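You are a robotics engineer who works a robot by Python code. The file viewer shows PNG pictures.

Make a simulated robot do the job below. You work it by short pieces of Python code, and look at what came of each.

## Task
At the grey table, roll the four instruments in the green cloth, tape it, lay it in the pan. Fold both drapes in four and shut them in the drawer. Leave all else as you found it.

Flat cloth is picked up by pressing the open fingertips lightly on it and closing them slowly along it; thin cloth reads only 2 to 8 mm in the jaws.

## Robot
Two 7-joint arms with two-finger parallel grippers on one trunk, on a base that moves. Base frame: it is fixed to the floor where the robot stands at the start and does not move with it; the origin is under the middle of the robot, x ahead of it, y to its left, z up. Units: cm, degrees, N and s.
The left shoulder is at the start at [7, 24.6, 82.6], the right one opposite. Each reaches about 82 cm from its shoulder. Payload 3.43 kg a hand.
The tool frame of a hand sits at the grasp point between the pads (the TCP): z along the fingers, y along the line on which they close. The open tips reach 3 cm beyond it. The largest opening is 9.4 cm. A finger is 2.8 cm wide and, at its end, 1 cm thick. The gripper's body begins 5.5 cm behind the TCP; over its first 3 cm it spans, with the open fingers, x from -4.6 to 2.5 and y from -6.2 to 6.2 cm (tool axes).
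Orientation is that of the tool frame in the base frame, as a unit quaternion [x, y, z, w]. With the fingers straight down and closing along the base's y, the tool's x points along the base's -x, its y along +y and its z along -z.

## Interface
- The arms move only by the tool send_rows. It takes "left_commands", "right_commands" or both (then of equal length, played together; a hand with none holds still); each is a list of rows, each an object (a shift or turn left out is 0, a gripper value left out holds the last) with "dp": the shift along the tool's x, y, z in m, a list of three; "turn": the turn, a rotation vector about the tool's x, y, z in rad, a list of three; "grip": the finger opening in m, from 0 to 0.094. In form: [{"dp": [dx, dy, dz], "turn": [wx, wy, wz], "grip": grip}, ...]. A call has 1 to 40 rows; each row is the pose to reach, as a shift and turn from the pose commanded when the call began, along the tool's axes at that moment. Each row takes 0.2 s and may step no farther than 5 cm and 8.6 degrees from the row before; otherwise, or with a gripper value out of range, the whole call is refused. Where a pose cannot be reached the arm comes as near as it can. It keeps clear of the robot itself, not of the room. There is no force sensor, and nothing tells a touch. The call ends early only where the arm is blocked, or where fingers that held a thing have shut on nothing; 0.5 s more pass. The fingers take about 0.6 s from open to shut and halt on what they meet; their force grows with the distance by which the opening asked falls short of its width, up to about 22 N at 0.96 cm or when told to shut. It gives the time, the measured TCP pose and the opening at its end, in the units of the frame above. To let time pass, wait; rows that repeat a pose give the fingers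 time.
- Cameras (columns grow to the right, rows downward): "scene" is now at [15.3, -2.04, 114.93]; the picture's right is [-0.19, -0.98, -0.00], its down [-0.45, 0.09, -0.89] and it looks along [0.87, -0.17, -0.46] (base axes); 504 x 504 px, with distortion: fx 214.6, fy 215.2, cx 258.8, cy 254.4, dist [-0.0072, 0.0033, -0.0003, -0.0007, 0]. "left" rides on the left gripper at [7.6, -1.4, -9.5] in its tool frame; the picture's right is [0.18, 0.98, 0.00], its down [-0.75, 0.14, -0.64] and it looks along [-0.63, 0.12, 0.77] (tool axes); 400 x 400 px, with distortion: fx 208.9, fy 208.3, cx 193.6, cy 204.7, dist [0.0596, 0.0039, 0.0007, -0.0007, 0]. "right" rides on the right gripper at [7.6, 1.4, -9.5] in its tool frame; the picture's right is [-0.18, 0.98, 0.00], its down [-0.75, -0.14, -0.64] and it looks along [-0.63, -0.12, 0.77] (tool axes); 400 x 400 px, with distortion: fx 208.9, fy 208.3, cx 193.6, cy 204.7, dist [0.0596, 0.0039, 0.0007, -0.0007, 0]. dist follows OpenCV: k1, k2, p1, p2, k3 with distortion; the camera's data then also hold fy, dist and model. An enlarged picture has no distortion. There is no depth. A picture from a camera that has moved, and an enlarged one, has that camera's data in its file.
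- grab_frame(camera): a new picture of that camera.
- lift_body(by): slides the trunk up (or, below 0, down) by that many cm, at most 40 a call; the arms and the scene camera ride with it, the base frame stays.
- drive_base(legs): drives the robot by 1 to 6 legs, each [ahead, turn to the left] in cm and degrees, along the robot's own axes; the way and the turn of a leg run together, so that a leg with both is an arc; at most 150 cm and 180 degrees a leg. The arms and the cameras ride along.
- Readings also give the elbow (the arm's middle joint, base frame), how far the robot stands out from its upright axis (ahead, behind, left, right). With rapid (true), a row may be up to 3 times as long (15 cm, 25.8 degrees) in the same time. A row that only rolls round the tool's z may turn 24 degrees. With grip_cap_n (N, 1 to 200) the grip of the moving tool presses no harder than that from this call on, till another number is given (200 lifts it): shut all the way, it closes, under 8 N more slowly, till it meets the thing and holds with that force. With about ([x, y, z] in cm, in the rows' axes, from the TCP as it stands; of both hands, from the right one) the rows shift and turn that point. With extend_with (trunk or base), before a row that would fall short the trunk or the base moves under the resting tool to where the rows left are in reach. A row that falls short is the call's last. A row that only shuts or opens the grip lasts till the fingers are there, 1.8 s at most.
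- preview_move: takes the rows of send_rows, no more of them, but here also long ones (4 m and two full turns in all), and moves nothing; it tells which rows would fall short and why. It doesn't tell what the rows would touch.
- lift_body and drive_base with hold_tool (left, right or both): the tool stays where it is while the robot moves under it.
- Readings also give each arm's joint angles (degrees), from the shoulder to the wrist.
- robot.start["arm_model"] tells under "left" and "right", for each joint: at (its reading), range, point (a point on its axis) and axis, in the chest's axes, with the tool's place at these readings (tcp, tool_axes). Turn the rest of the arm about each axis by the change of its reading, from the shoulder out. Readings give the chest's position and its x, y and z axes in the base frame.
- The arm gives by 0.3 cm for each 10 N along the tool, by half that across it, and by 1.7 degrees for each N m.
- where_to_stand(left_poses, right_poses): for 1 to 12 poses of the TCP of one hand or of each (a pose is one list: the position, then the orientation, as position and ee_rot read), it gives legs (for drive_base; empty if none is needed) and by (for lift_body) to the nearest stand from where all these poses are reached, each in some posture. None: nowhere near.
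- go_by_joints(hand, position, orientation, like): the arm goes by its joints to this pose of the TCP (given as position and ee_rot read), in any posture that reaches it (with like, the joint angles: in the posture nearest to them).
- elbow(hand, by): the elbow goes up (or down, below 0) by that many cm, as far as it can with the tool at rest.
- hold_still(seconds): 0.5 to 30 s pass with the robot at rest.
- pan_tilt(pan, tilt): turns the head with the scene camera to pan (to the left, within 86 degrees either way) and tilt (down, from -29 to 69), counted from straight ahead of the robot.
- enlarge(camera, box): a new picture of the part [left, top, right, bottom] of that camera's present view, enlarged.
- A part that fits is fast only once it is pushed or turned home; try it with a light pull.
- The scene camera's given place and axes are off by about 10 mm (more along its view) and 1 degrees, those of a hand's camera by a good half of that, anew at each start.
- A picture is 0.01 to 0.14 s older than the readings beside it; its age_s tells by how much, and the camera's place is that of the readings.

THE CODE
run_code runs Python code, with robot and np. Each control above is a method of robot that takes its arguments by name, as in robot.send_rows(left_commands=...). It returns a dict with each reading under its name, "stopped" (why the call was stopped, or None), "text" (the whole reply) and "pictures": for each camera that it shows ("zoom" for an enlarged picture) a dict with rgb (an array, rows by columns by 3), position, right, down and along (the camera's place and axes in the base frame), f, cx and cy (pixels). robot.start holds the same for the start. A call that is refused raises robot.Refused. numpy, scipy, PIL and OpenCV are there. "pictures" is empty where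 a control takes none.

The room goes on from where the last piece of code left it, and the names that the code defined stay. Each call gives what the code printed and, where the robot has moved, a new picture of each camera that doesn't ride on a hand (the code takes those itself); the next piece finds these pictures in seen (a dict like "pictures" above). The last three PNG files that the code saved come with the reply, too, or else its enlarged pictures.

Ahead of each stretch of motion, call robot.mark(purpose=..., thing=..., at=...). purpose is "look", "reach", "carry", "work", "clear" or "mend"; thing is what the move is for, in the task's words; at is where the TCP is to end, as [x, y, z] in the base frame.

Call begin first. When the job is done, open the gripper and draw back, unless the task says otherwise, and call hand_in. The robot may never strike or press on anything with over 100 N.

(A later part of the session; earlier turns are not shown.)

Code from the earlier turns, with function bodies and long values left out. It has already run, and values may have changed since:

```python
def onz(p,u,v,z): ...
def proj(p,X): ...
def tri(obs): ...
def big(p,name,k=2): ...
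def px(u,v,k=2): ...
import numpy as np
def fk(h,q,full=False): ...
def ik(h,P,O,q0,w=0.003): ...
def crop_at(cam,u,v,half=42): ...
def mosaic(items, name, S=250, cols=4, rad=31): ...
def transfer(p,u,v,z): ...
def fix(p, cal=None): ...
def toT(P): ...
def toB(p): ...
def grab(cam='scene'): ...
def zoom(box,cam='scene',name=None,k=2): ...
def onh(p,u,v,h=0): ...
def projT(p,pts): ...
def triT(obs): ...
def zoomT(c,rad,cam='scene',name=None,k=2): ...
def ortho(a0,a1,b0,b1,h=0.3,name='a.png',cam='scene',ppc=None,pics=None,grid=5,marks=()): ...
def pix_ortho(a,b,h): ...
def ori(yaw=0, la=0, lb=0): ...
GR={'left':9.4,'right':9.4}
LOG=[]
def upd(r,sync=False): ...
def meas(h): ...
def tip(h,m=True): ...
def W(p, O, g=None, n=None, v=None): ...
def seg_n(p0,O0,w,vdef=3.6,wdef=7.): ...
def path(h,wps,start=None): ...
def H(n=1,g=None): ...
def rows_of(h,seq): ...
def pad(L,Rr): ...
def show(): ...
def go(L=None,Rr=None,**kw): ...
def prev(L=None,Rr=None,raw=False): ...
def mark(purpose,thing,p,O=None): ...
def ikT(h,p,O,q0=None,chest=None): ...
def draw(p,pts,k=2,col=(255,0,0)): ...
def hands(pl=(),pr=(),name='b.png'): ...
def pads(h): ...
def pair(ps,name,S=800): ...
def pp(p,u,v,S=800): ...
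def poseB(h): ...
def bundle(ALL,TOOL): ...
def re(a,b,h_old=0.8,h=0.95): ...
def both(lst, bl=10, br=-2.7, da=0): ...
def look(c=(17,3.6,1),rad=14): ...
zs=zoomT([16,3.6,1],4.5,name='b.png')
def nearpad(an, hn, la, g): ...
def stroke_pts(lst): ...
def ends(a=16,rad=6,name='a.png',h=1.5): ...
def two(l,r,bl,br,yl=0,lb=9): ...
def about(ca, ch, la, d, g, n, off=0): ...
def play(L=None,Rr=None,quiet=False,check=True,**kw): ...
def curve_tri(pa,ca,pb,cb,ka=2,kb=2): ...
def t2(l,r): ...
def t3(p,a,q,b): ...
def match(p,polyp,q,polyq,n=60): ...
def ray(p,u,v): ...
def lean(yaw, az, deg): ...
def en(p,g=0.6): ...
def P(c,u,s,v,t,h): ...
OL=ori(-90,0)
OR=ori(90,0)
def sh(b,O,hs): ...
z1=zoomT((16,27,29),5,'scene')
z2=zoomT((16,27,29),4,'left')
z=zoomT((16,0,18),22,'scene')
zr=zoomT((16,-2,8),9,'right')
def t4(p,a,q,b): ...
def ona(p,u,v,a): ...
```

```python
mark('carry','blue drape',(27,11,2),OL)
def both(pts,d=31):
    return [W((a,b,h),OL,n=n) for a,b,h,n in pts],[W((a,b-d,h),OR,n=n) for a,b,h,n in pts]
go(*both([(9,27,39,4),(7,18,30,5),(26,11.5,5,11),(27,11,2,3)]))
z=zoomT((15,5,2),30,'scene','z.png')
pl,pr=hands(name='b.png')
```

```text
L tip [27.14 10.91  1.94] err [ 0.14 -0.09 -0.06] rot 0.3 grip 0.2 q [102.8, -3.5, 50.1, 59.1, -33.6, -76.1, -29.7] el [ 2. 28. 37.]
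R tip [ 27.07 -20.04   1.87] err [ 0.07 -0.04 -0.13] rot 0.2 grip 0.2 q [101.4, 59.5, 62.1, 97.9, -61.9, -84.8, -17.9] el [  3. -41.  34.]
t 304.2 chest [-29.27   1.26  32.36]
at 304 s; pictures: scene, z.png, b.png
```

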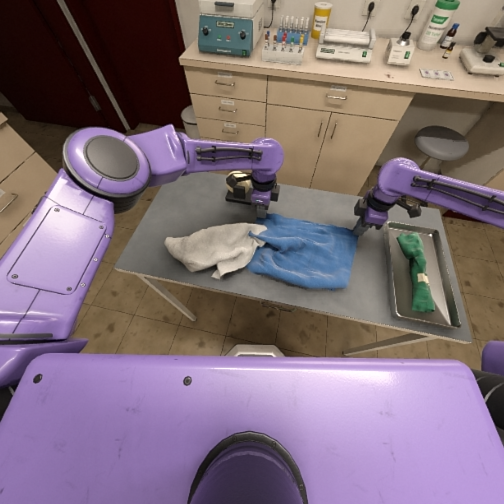

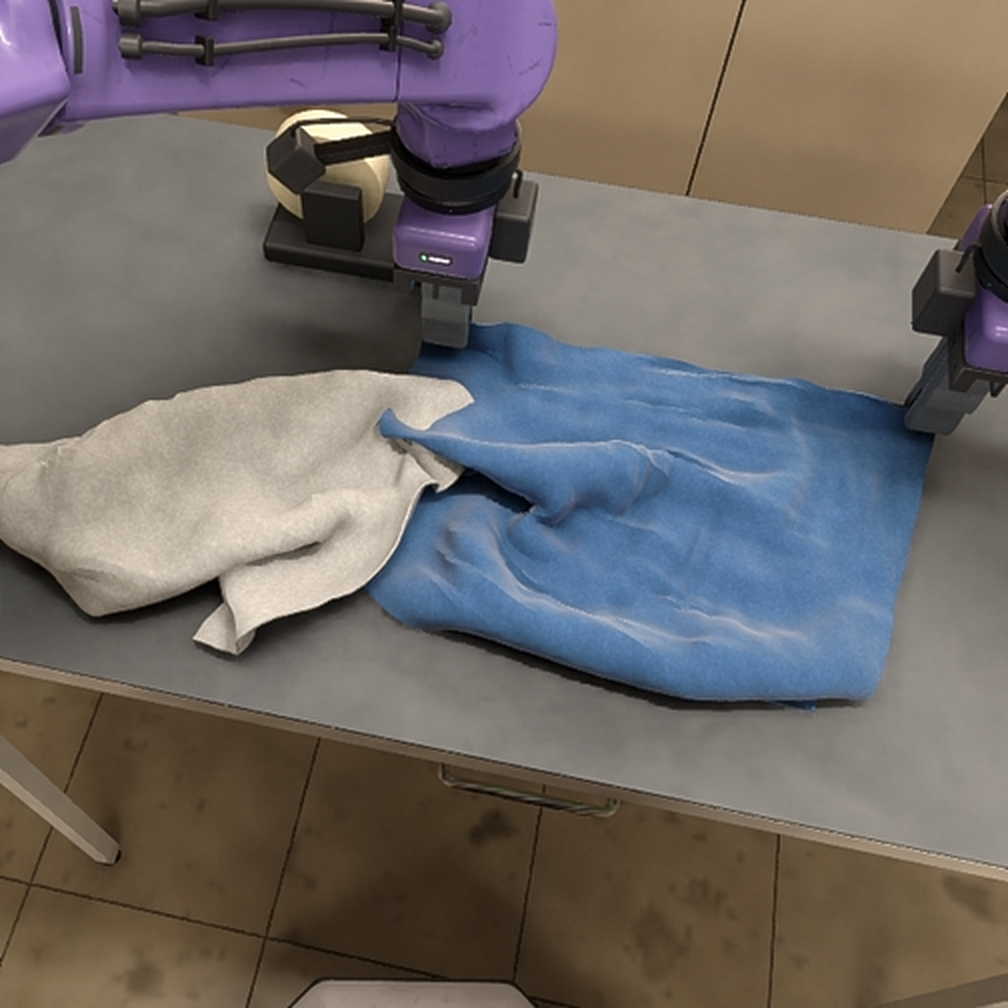

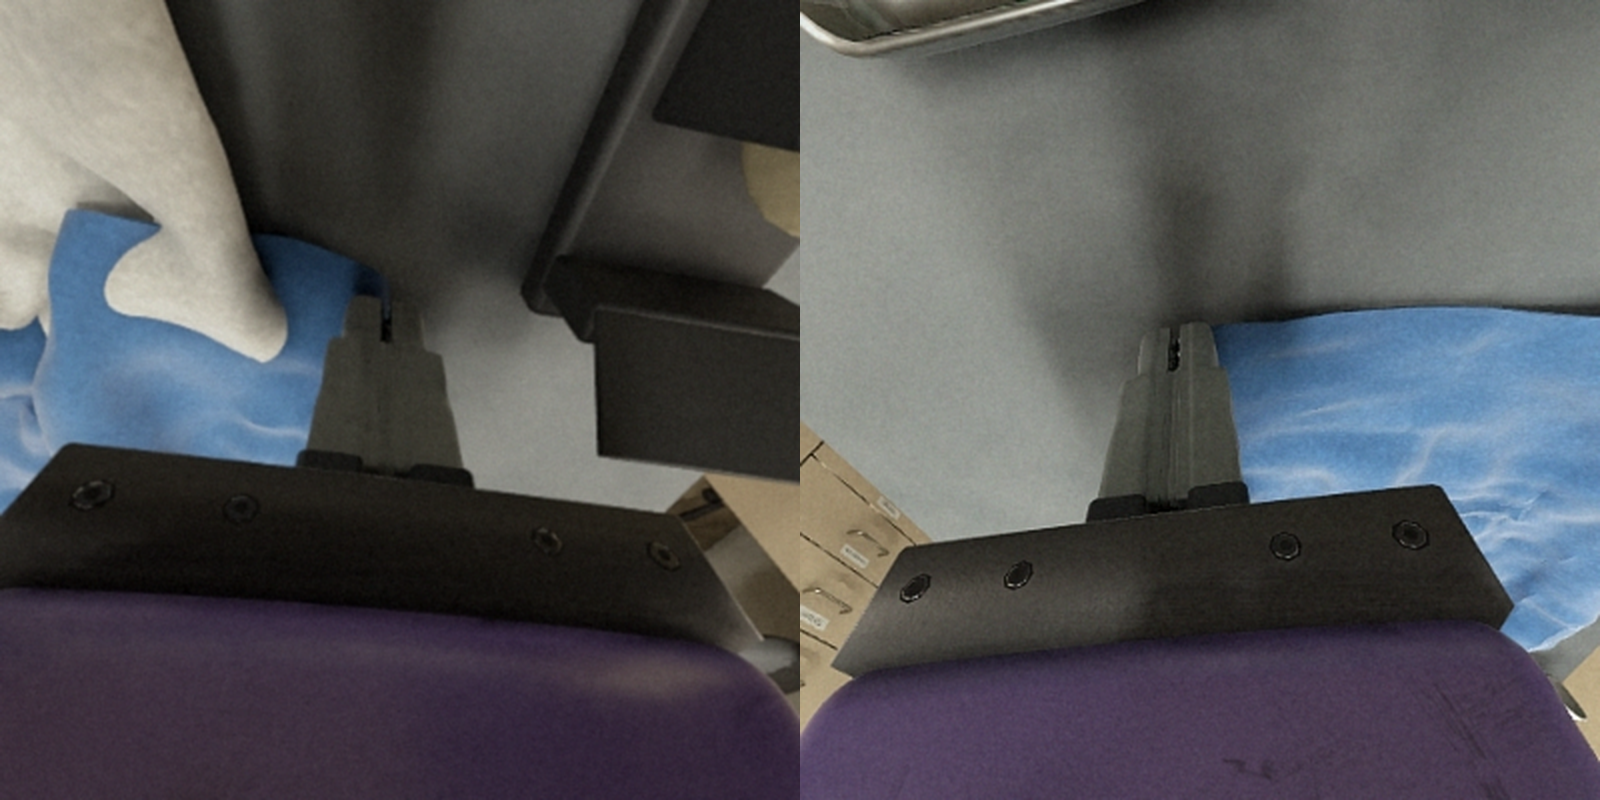

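```python
z=zoomT((17,14,2),8,'scene','z.png')
z2=zoomT((14,24,2),17,'scene','a.png')
zl=zoomT((19,15,1.5),6,'left','c.png')
```

```text
at 304 s; pictures: z.png, a.png, c.png
```

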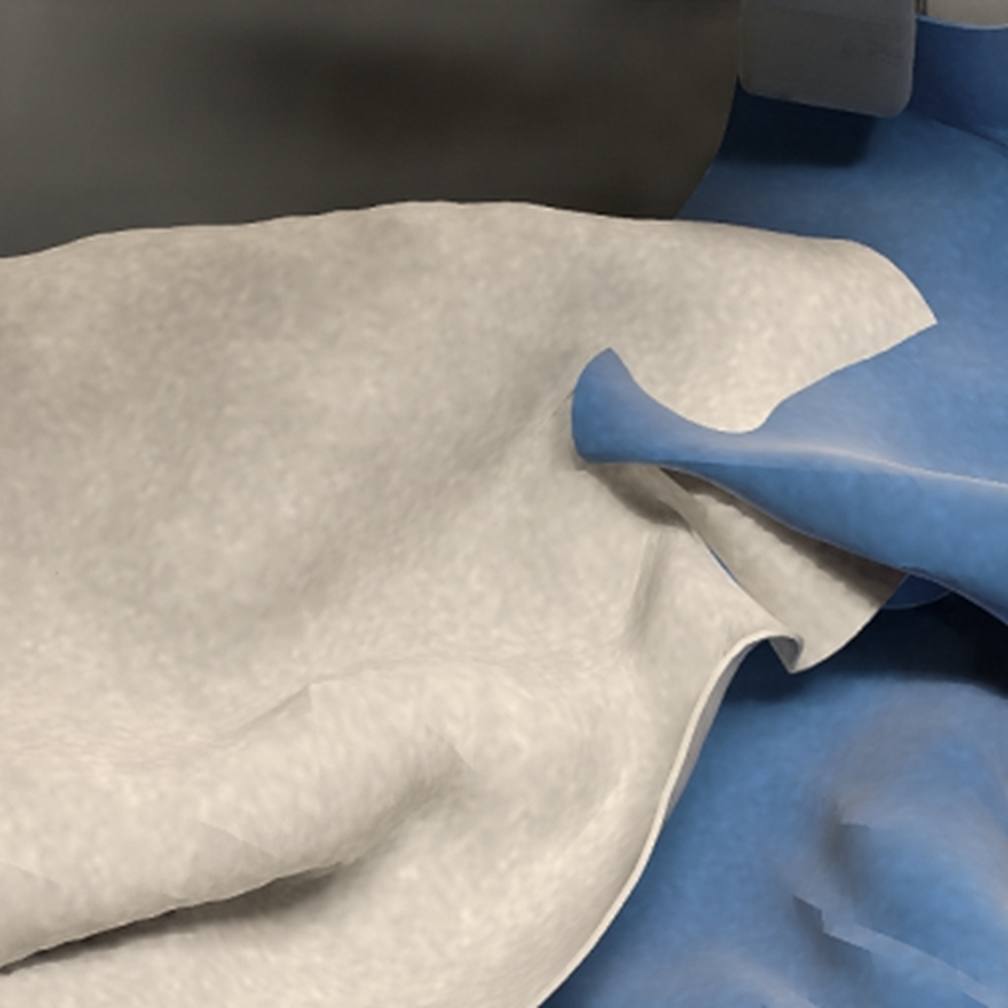

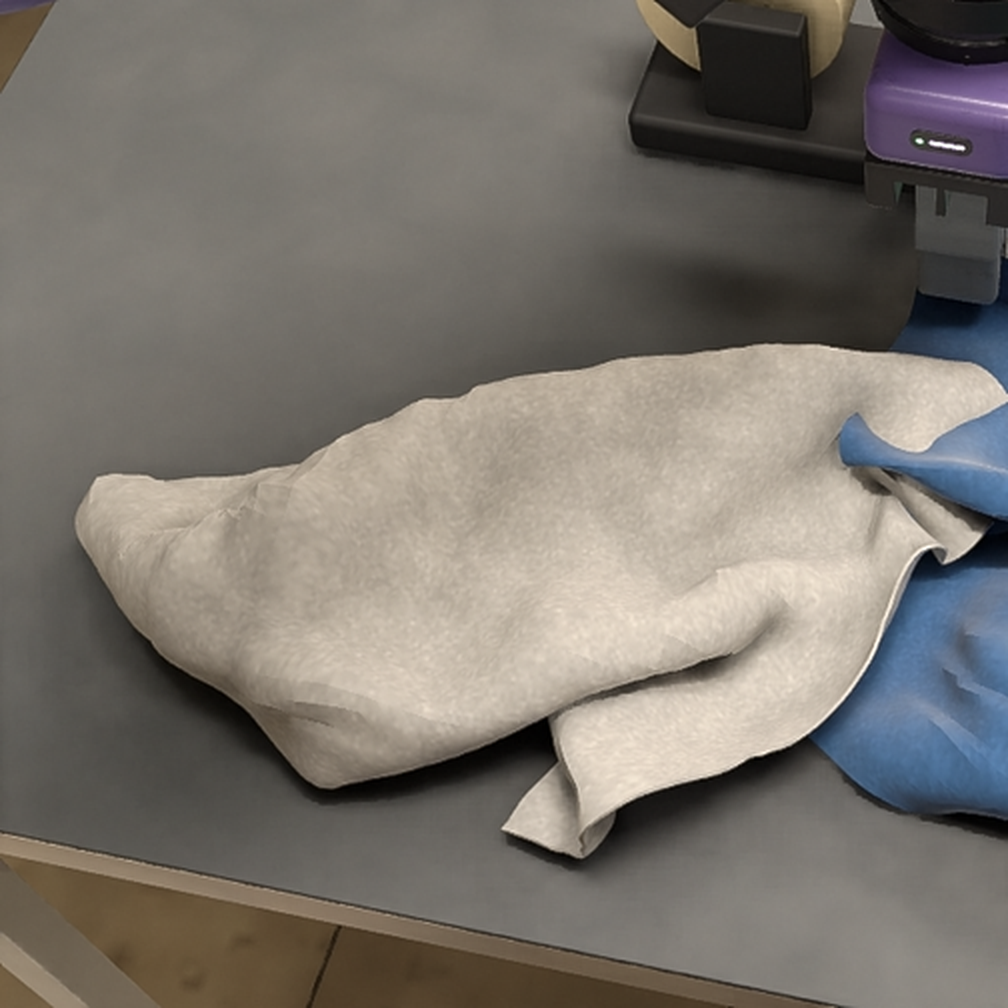

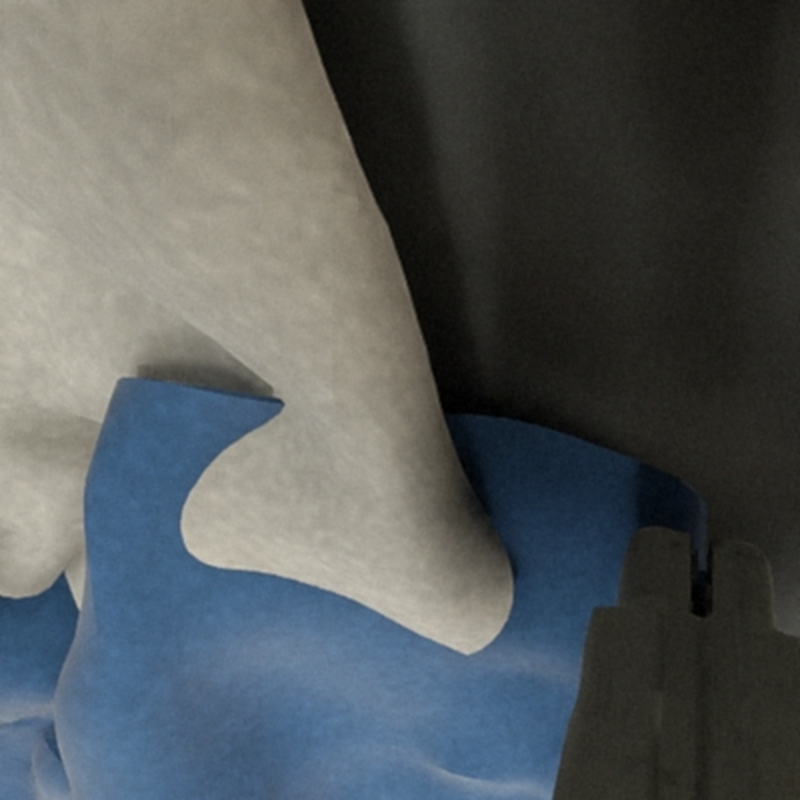

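```python
print(t3(z,(610,348),zl,(283,402)), t3(z,(935,322),zl,(468,654)), t3(z,(580,455),zl,(120,380)))
for uv in [(300,215),(300,480),(300,690),(150,235),(150,500)]: print(uv,onh(z,*px(*uv),2))
mark('mend','white drape (pull it free of the blue)',(17.5,20,0.1),OL)
go([W((27,11,2),OL,g=2.0,n=3),W((26.5,12,6),OL,g=3,n=3),W((17.5,20,6),OL,g=6,n=5)],None)
pl,pr=hands(name='b.png')
```

```text
(array([20.23, 13.15,  2.14]), [0.0, 0.0]) (array([22.76,  8.17,  0.94]), [0.03, 0.03]) (array([17.97, 13.11,  2.34]), [0.01, 0.01])
(300, 215) [21.82 18.8   2.  ]
(300, 480) [16.76 17.43  2.  ]
(300, 690) [13.   16.42  2.  ]
(150, 235) [20.89 21.11  2.  ]
(150, 500) [15.87 19.66  2.  ]
L tip [17.62 19.93  5.95] err [ 0.12 -0.07 -0.05] rot 0.3 grip 5.96 q [120.4, 20.1, 45.9, 98.1, -42.9, -67.3, -24.4] el [-4. 39. 45.]
R tip [ 27.   -19.98   1.91] err [ 0.    0.02 -0.09] rot 0.2 grip 0.2 q [101.5, 59.5, 62.0, 98.1, -61.9, -84.8, -17.7] el [  3. -41.  34.]
t 307.2 chest [-29.25   1.26  32.42]
at 307 s; pictures: scene, b.png
```

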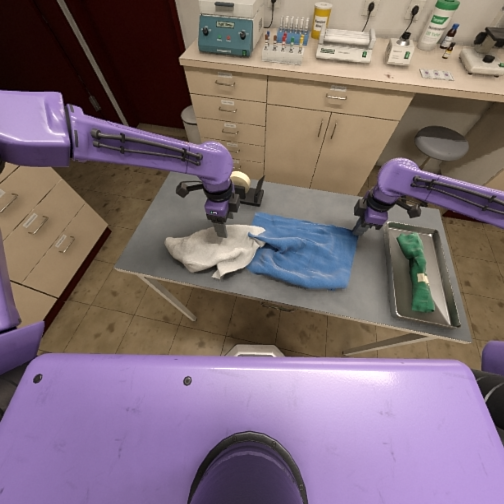

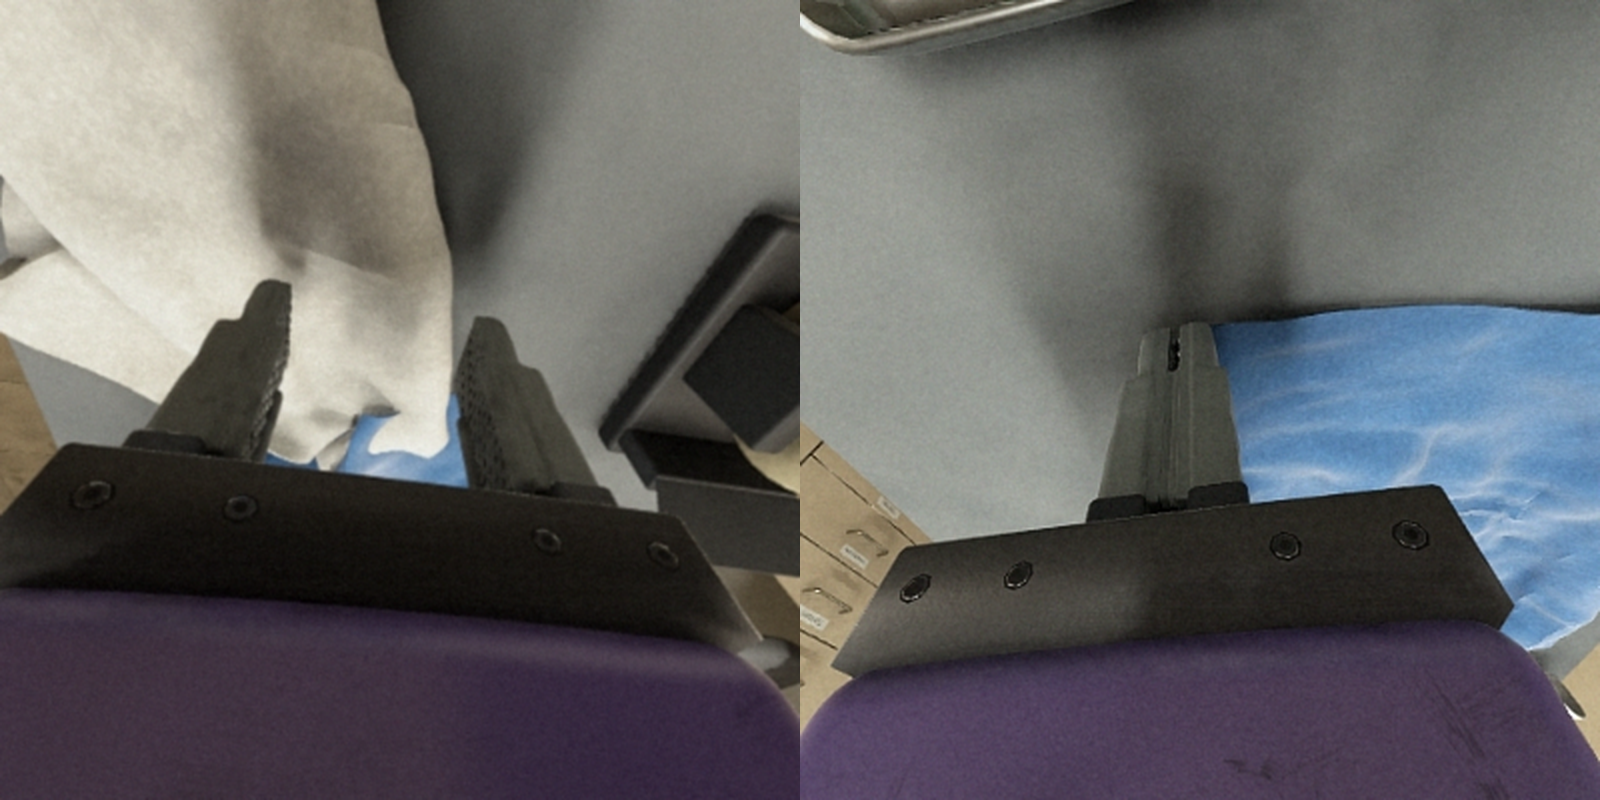

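```python
go([W((17.7,19.5,0.25),OL,n=5),W((17.7,19.5,0.25),OL,g=0,n=8),H(1),W((17.7,20.5,2.5),OL,n=3),W((16.5,29,3),OL,n=8)],None,grip_cap_n=15)
z=zoomT((15,10,2),30,'scene','z.png')
pl,pr=hands(name='b.png')
```

```text
L tip [16.69 28.36  3.07] err [ 0.19 -0.64  0.07] rot 1.2 grip 0.4 q [119.7, 31.7, 40.0, 100.9, -48.8, -63.8, -33.4] el [-7. 45. 43.]
R tip [ 26.89 -19.34   2.03] err [-0.11  0.66  0.03] rot 1.1 grip 0.2 q [101.3, 59.4, 62.4, 98.2, -61.4, -84.2, -18.1] el [  3. -41.  34.]
t 314.6 chest [-29.26   1.31  32.43]
at 315 s; pictures: scene, z.png, b.png
```

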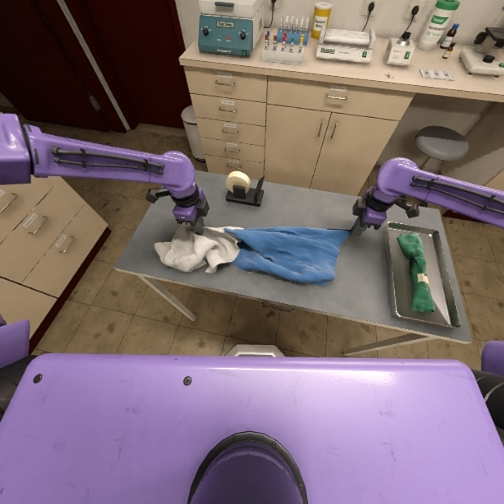

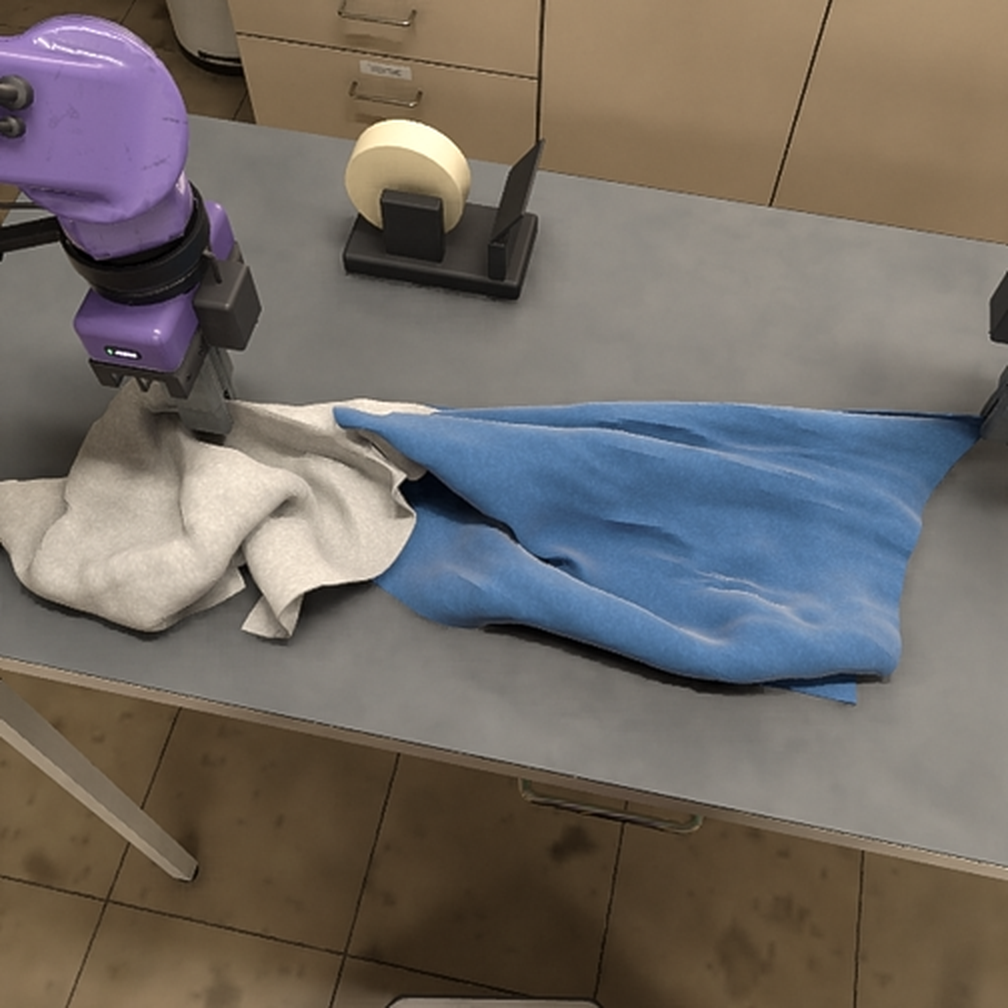

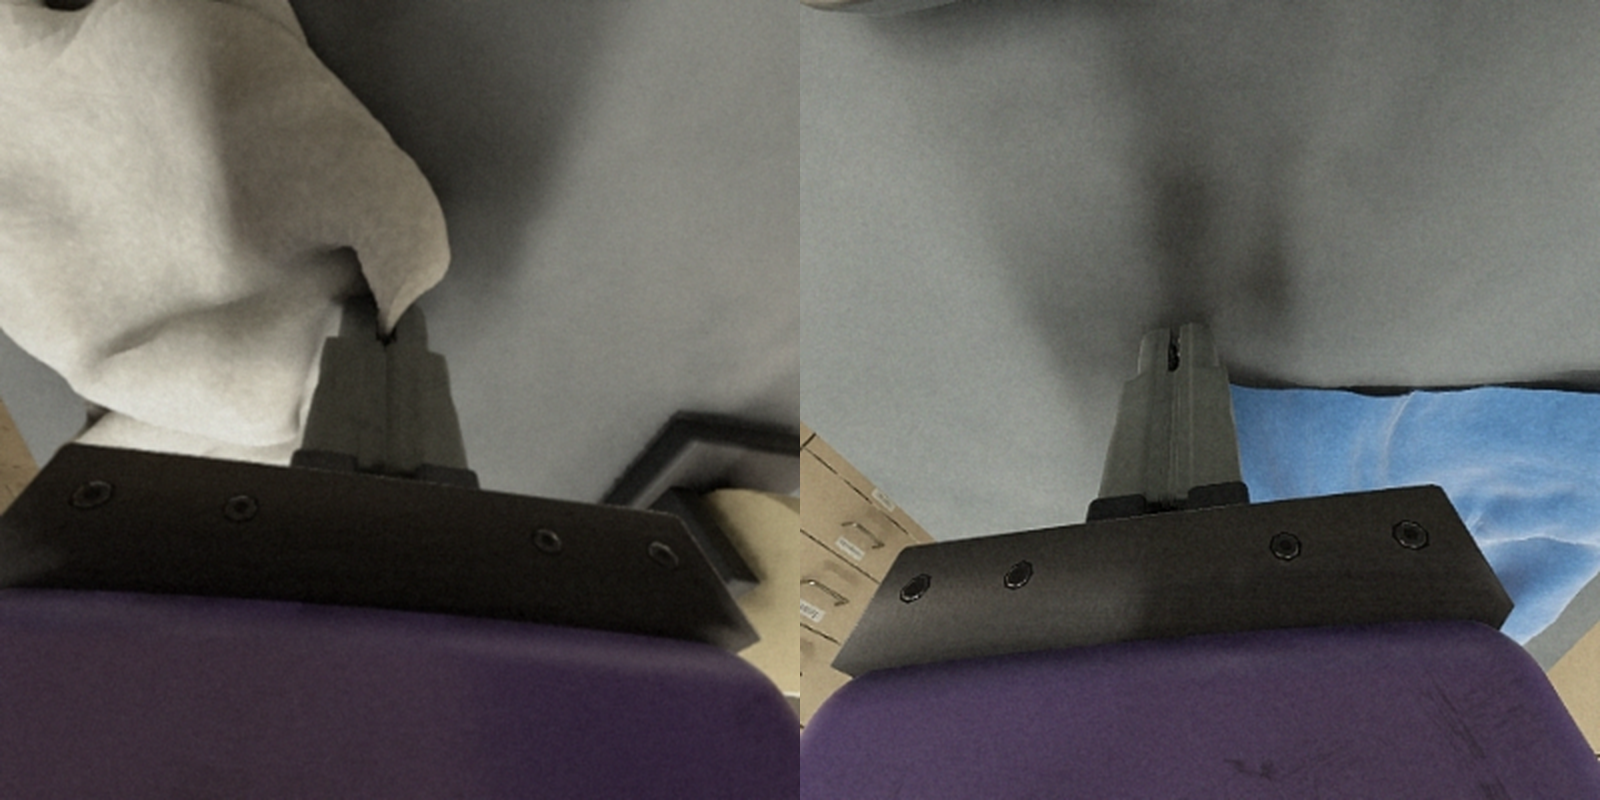

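```python
z=zoomT((18,16,2),6,'scene','z.png')
print(LOG[-1])
```

```text
clock: 314.6
left_position: [82.84, 13.39, 91.17]
left_ee_rot: [0.776, 0.631, -0.007, 0.007]
left_gripper_width: 0.4
left_joint angles: [119.7, 31.7, 40.0, 100.9, -48.8, -63.8, -33.4]
left_elbow: [63.2, 34.1, 128.3]
right_position: [82.9, -35.5, 90.13]
right_ee_rot: [-0.631, 0.776, 0.008, 0.005]
right_gripper_width: 0.2
right_joint angles: [101.3, 59.4, 62.4, 98.2, -61.4, -84.2, -18.1]
right_elbow: [55.4, -52.2, 119.5]
left joints allow a turn about the tool's z of: [150.0, -270.0]
trunk travel left (down, up): [-75.5, 8.5]
robot x, y, heading: [32.21, -3.51, -0.9]
stands out: [57.0, 27.0, 46.0, 56.0]
chest position: [32.26, -3.58, 117.53]
chest axes: [[0.9999, -0.0156, -0.0002], [0.0156, 0.9999, -0.0002], [0.0002, 0.0002, 1.0]]
head pan, tilt: [0.0, 61.9]
at 315 s; pictures: z.png
```

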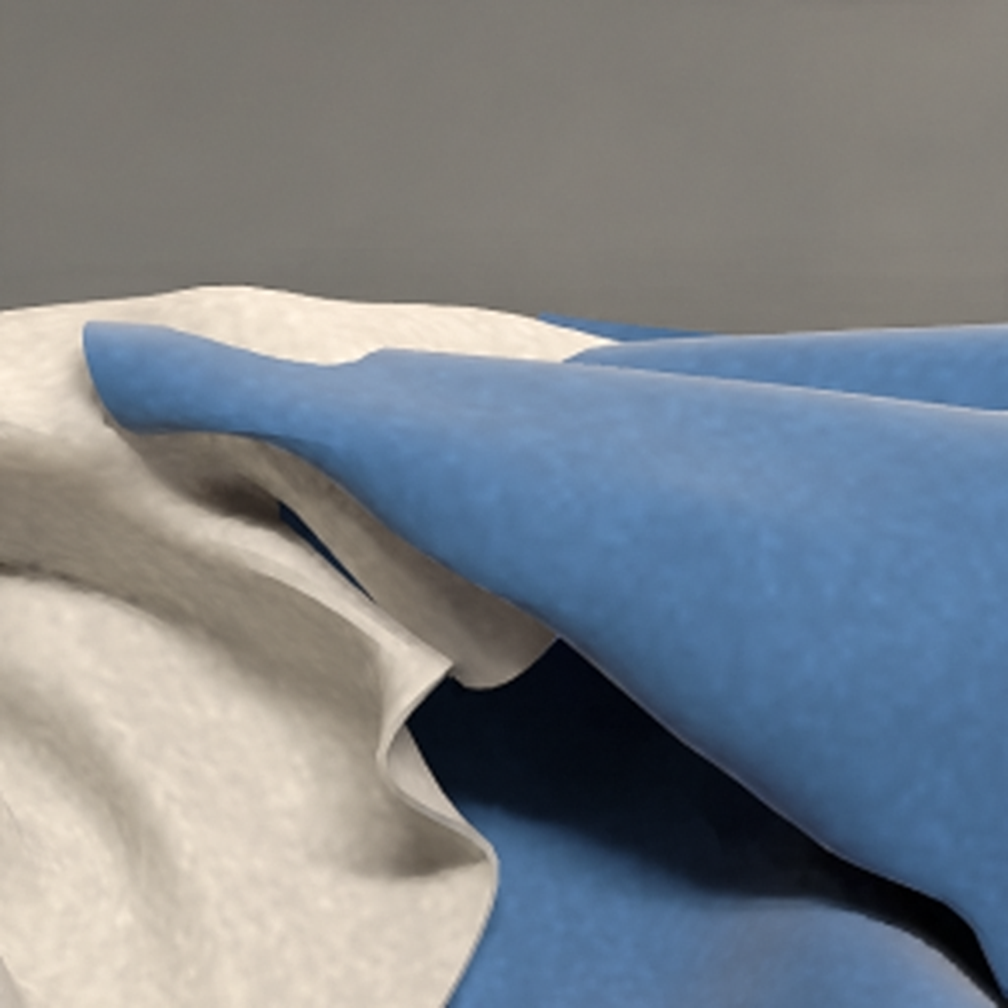

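```python
go([W((16.5,29,8),OL,n=3),W((19,29.3,3),OL,n=3),W((14,28.3,7),OL,n=3),W((16.5,29.3,3),OL,n=3)],None,grip_cap_n=200)
z=zoomT((18,16,2),6,'scene','z.png')
```

```text
L tip [16.67 28.73  3.05] err [ 0.17 -0.57  0.05] rot 1.2 grip 0.37 q [119.8, 32.1, 39.7, 101.0, -49.0, -63.8, -33.7] el [-7. 45. 43.]
R tip [ 26.94 -19.43   2.01] err [-0.06  0.57  0.01] rot 1.1 grip 0.18 q [101.3, 59.4, 62.4, 98.2, -61.5, -84.2, -18.2] el [  3. -41.  34.]
t 317.4 chest [-29.24   1.28  32.46]
at 317 s; pictures: scene, z.png
```

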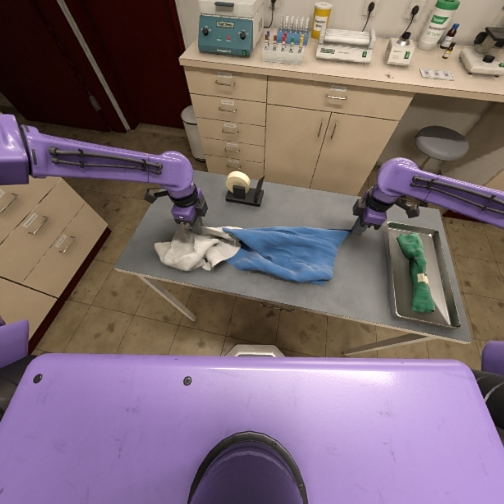

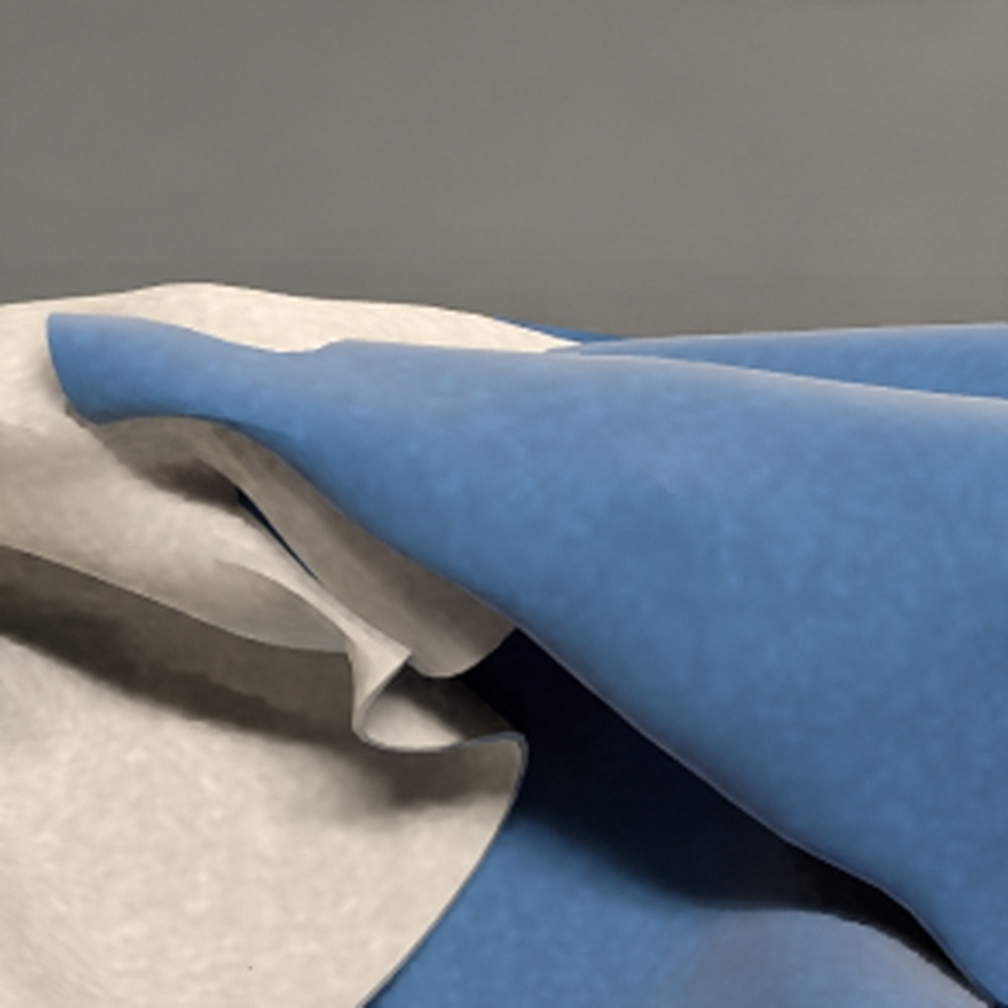

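```python
zr0=zoomT(tip('right'),4,'right')
go([W((16.3,30.8,3),OL,n=5),H(2)],None,grip_cap_n=200)
z=zoomT((18,16,2),6,'scene','z.png')
zr=zoomT(tip('right'),4,'right'); zs=zoomT(tip('right'),6,'scene'); pair([en(zr),zs],'c.png')
```

```text
NOTE ['stopped in row 5 (right hand): the held thing left the tool; the commanded pose is now the measured one']
L tip [16.37 30.59  2.93] err [0. 0. 0.] rot 0.0 grip 0.37 q [120.1, 34.3, 39.1, 101.2, -50.0, -65.2, -34.5] el [-8. 46. 43.]
R tip [ 27.03 -20.     1.92] err [0. 0. 0.] rot 0.0 grip 0.0 q [101.5, 59.6, 62.1, 98.0, -61.8, -84.9, -17.8] el [  3. -41.  34.]
t 318.6 chest [-29.27   1.27  32.36]
Traceback (most recent call last):
  File "code127", line 2, in <module>
    go([W((16.3,30.8,3),OL,n=5),H(2)],None,grip_cap_n=200)
    ~~^^^^^^^^^^^^^^^^^^^^^^^^^^^^^^^^^^^^^^^^^^^^^^^^^^^^
  File "code68", line 18, in play
    upd(r,True);show();raise RuntimeError('stopped')
                       ^^^^^^^^^^^^^^^^^^^^^^^^^^^^^
RuntimeError: stopped
at 319 s; pictures: scene, 806_zoom.png
```

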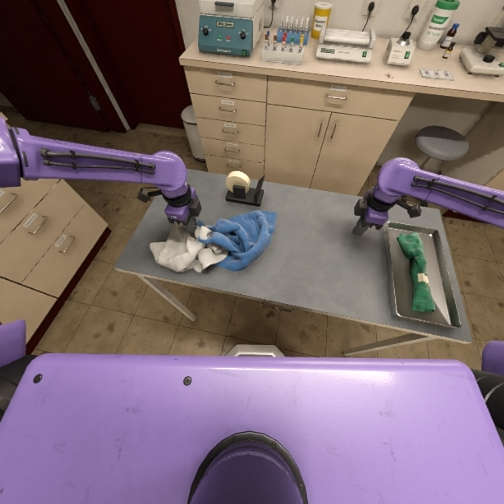

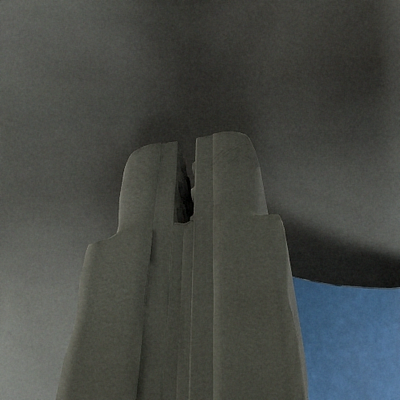

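```python
z=zoomT((16,20,2),20,'scene','z.png')
z2=zoomT((17,22,3),7,'scene','c.png')
pl,pr=hands(name='b.png')
```

```text
at 319 s; pictures: z.png, c.png, b.png
```

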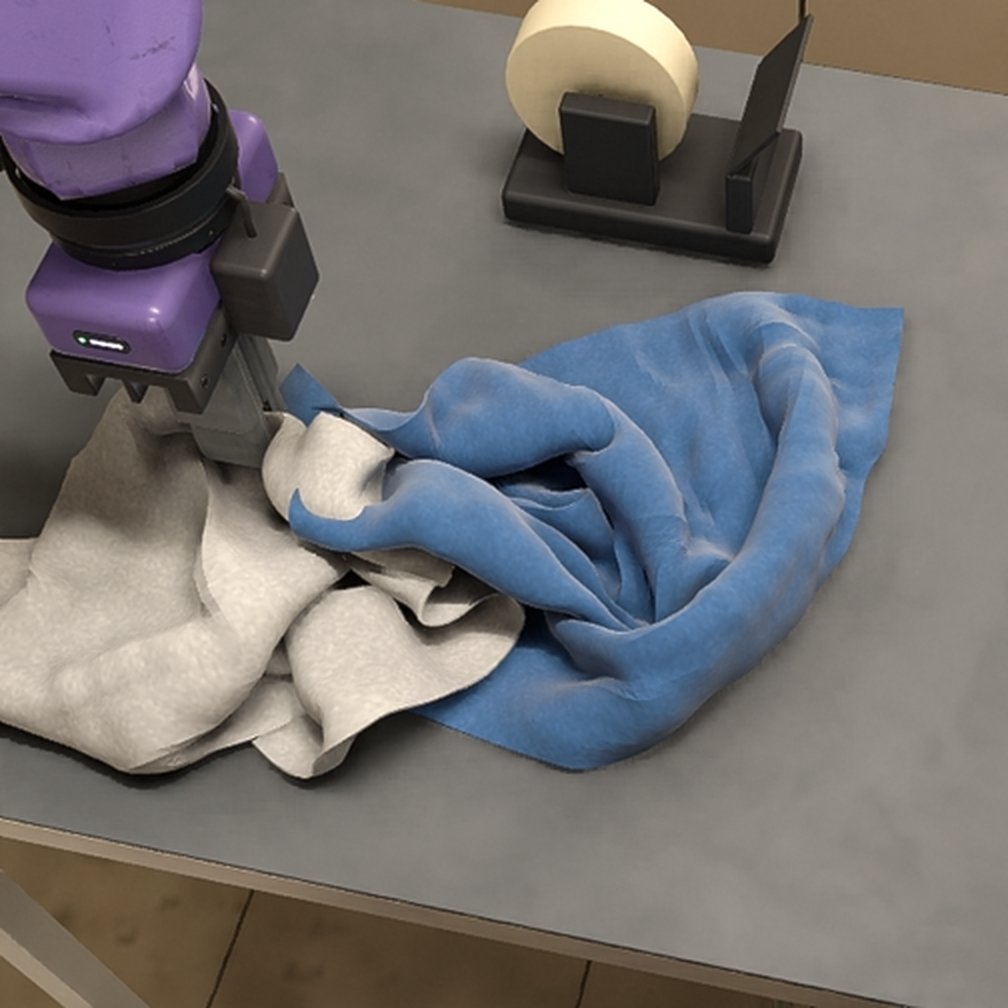

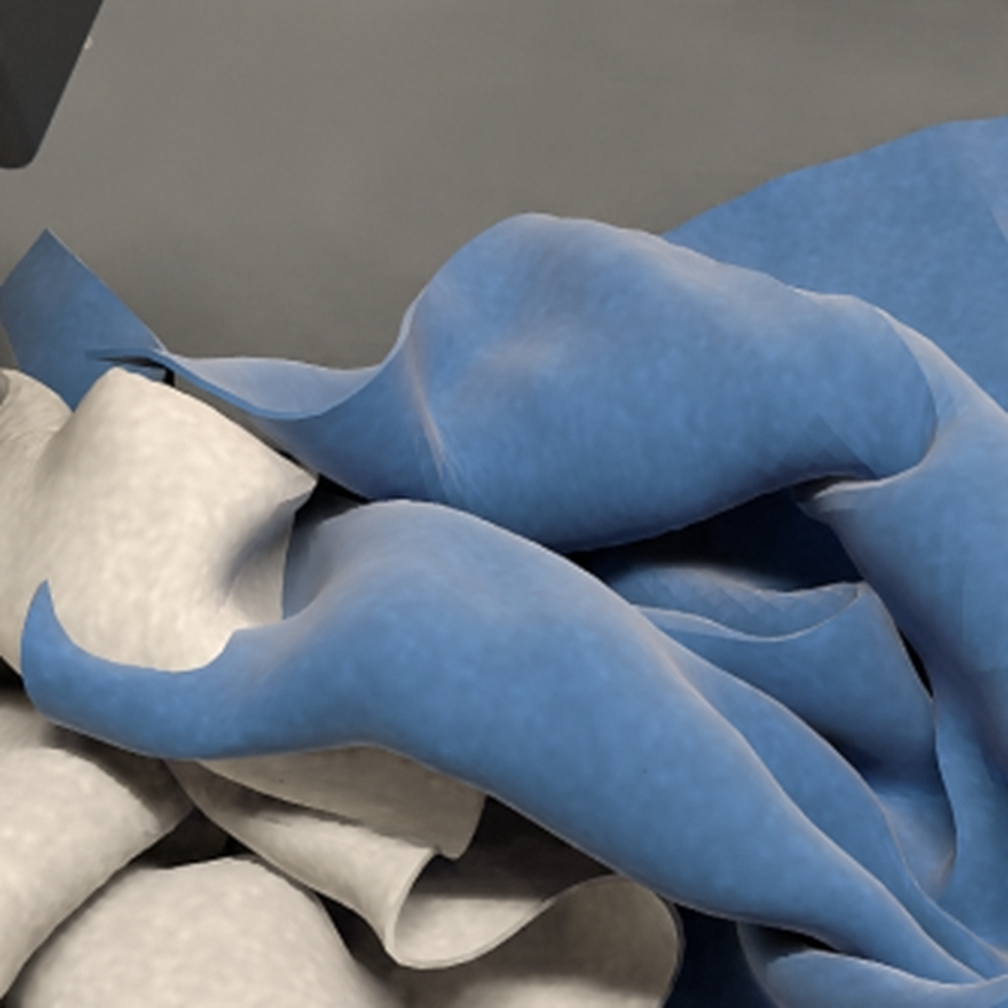

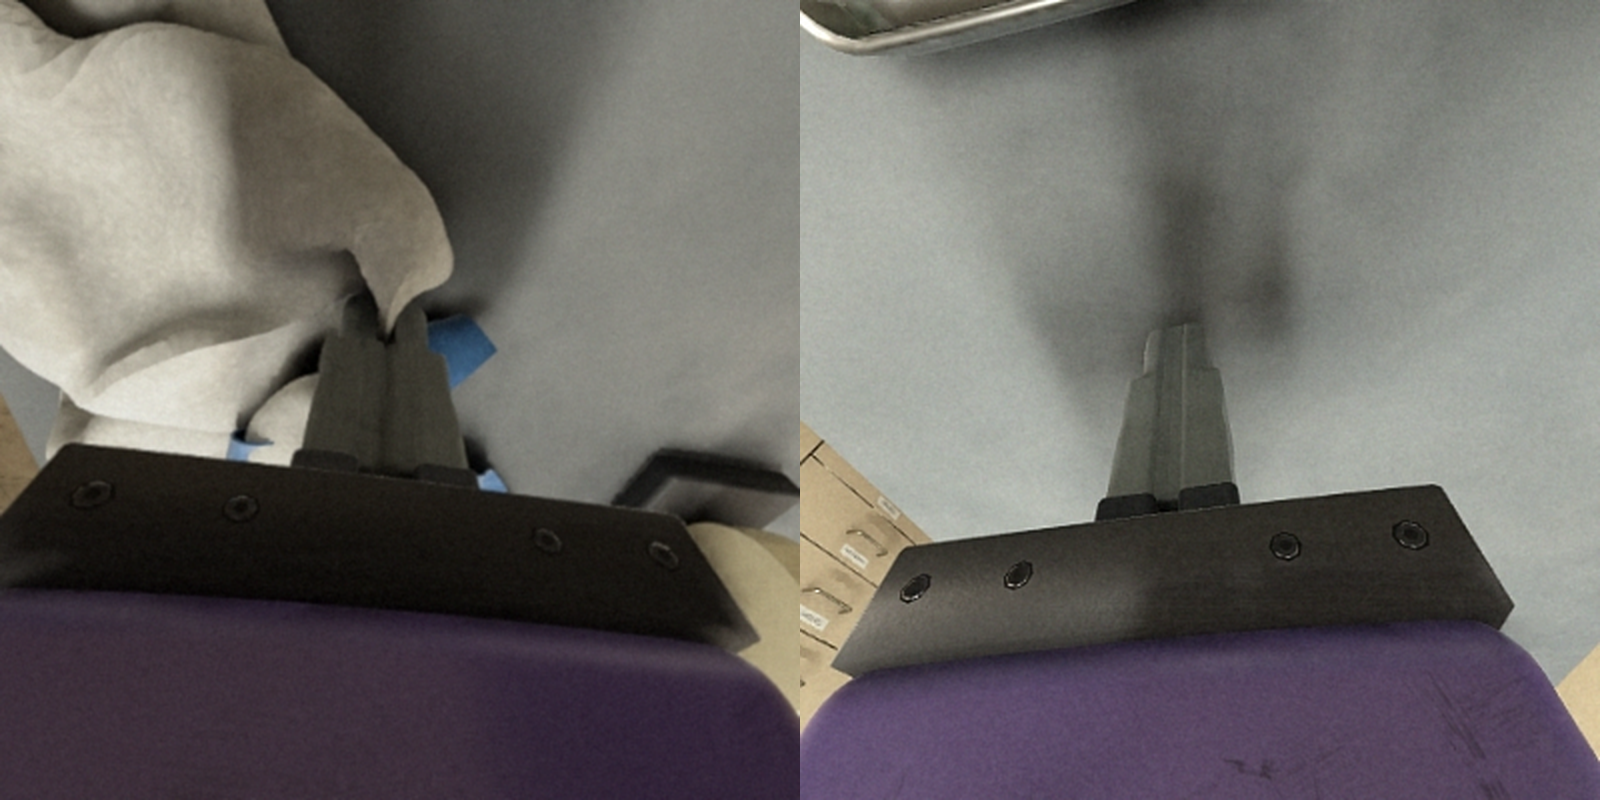

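```python
GR['left']=0;GR['right']=0
mark('mend','white drape (let it hang out)',(17,16,44),OL)
go([W((17,25,20),OL,n=6),W((17,16,44),OL,n=8)],[W((24,-18,8),OR,g=3,n=6),W((14,-12,12),OR,n=8)],grip_cap_n=200)
robot.hold_still(seconds=0.5) if 0 else None
z=zoomT((17,14,24),26,'scene','z.png')
pl,pr=hands(name='b.png')
```

```text
L tip [17.08 16.02 44.02] err [0.08 0.02 0.02] rot 0.3 grip 0.37 q [149.1, 7.2, 54.3, 62.0, 16.5, -128.2, -13.2] el [-11.  31.  56.]
R tip [ 14.01 -12.02  11.99] err [ 0.01 -0.02 -0.01] rot 0.1 grip 2.99 q [118.1, 62.6, 63.3, 127.7, -51.2, -97.6, 12.4] el [  1. -43.  39.]
t 322.4 chest [-29.23   1.3   32.38]
at 323 s; pictures: scene, z.png, b.png
```

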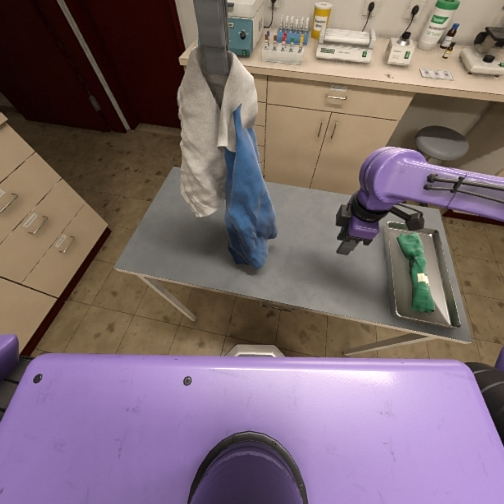

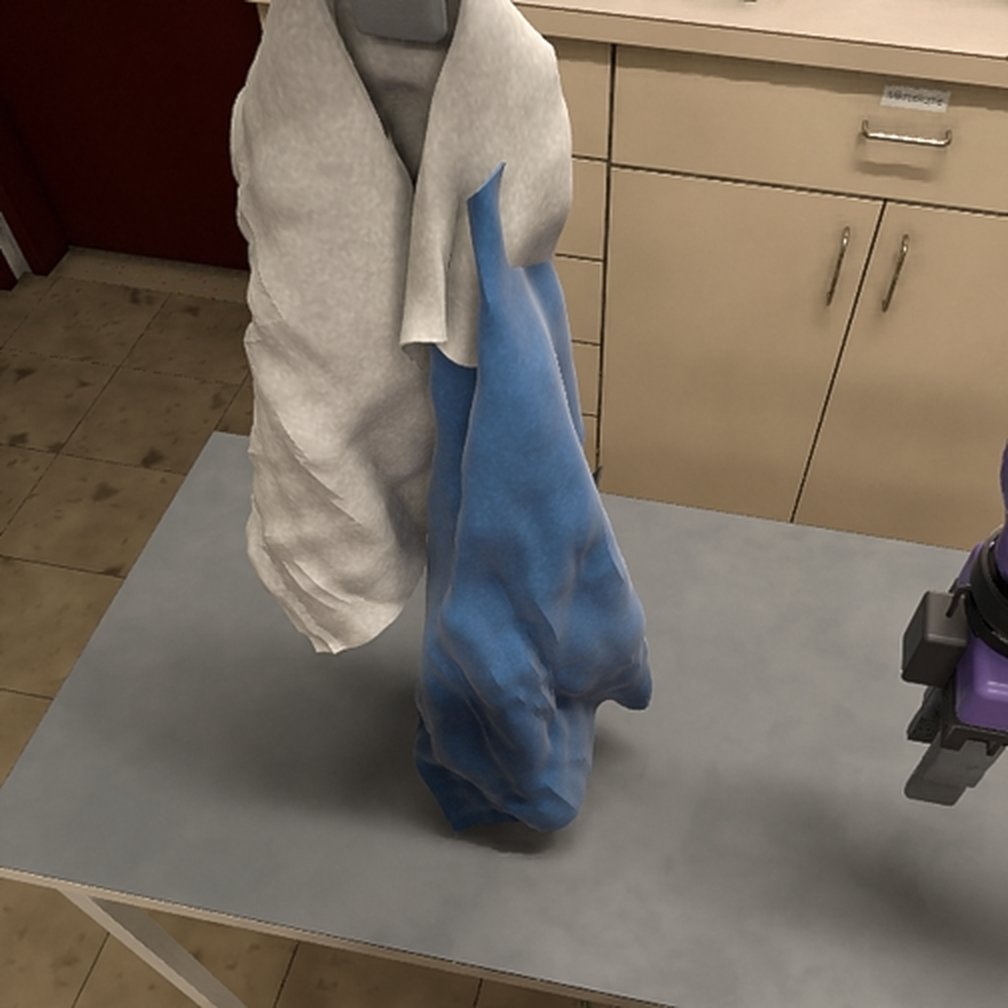

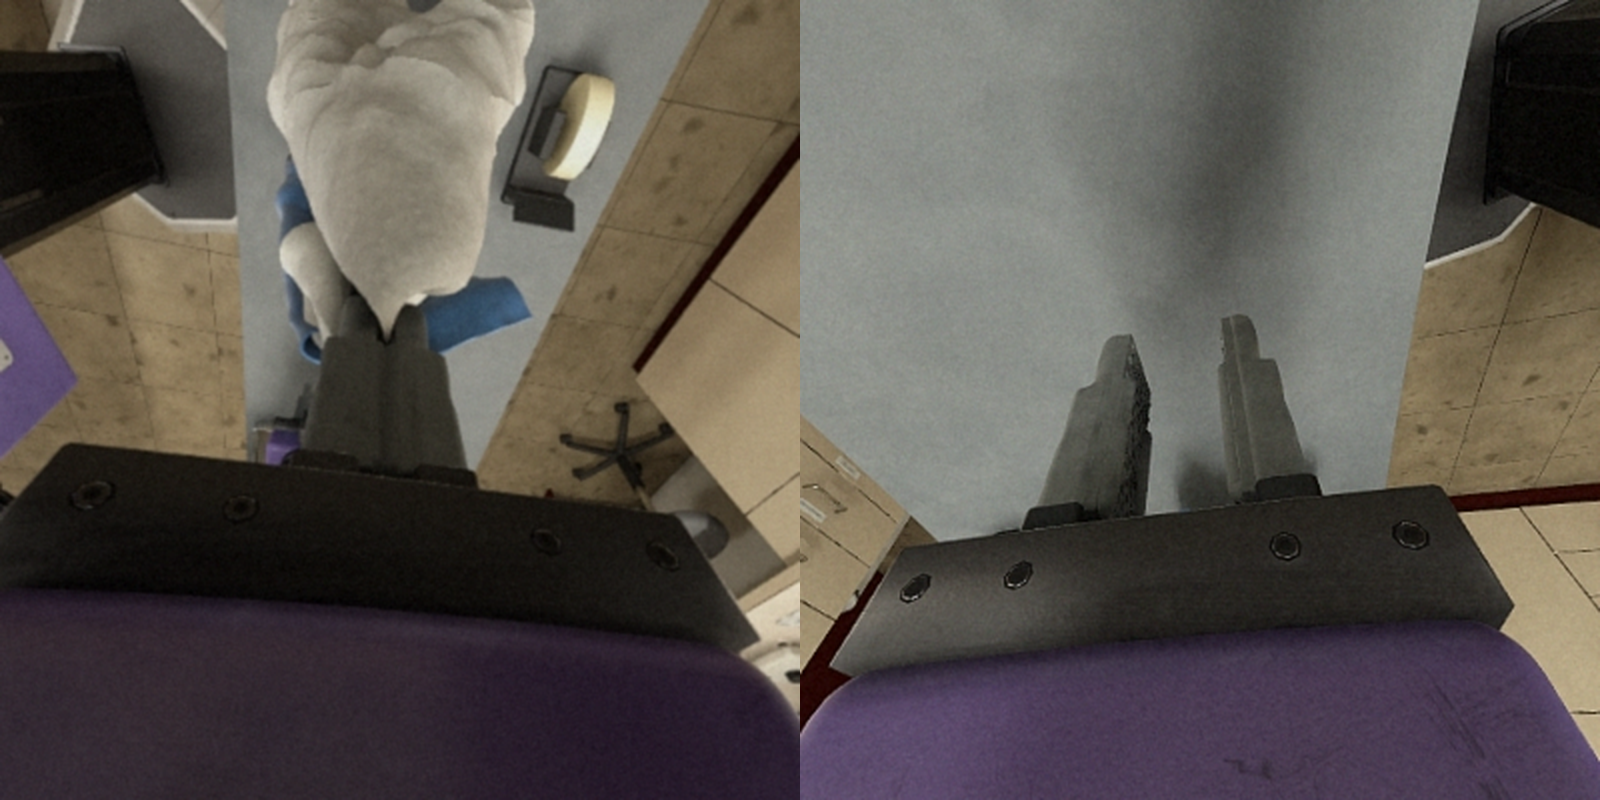

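```python
mark('look','white drape (find its corners)',(17,16,44),ori(-200,0))
go([W((17,16,44),ori(-205,0),n=14)],None)
z=zoomT((17,14,24),26,'scene','z.png')
pl,pr=hands(name='b.png')
```

```text
L tip [17.03 15.97 44.02] err [ 0.03 -0.03  0.02] rot 0.2 grip 0.37 q [133.6, 13.5, 82.6, 62.5, 5.3, -145.6, -104.3] el [-7. 35. 52.]
R tip [ 14.02 -12.05  11.98] err [ 0.02 -0.05 -0.02] rot 0.1 grip 2.99 q [118.0, 62.6, 63.3, 127.7, -51.3, -97.5, 12.3] el [  1. -43.  39.]
t 326.9 chest [-29.23   1.28  32.42]
at 328 s; pictures: scene, z.png, b.png
```

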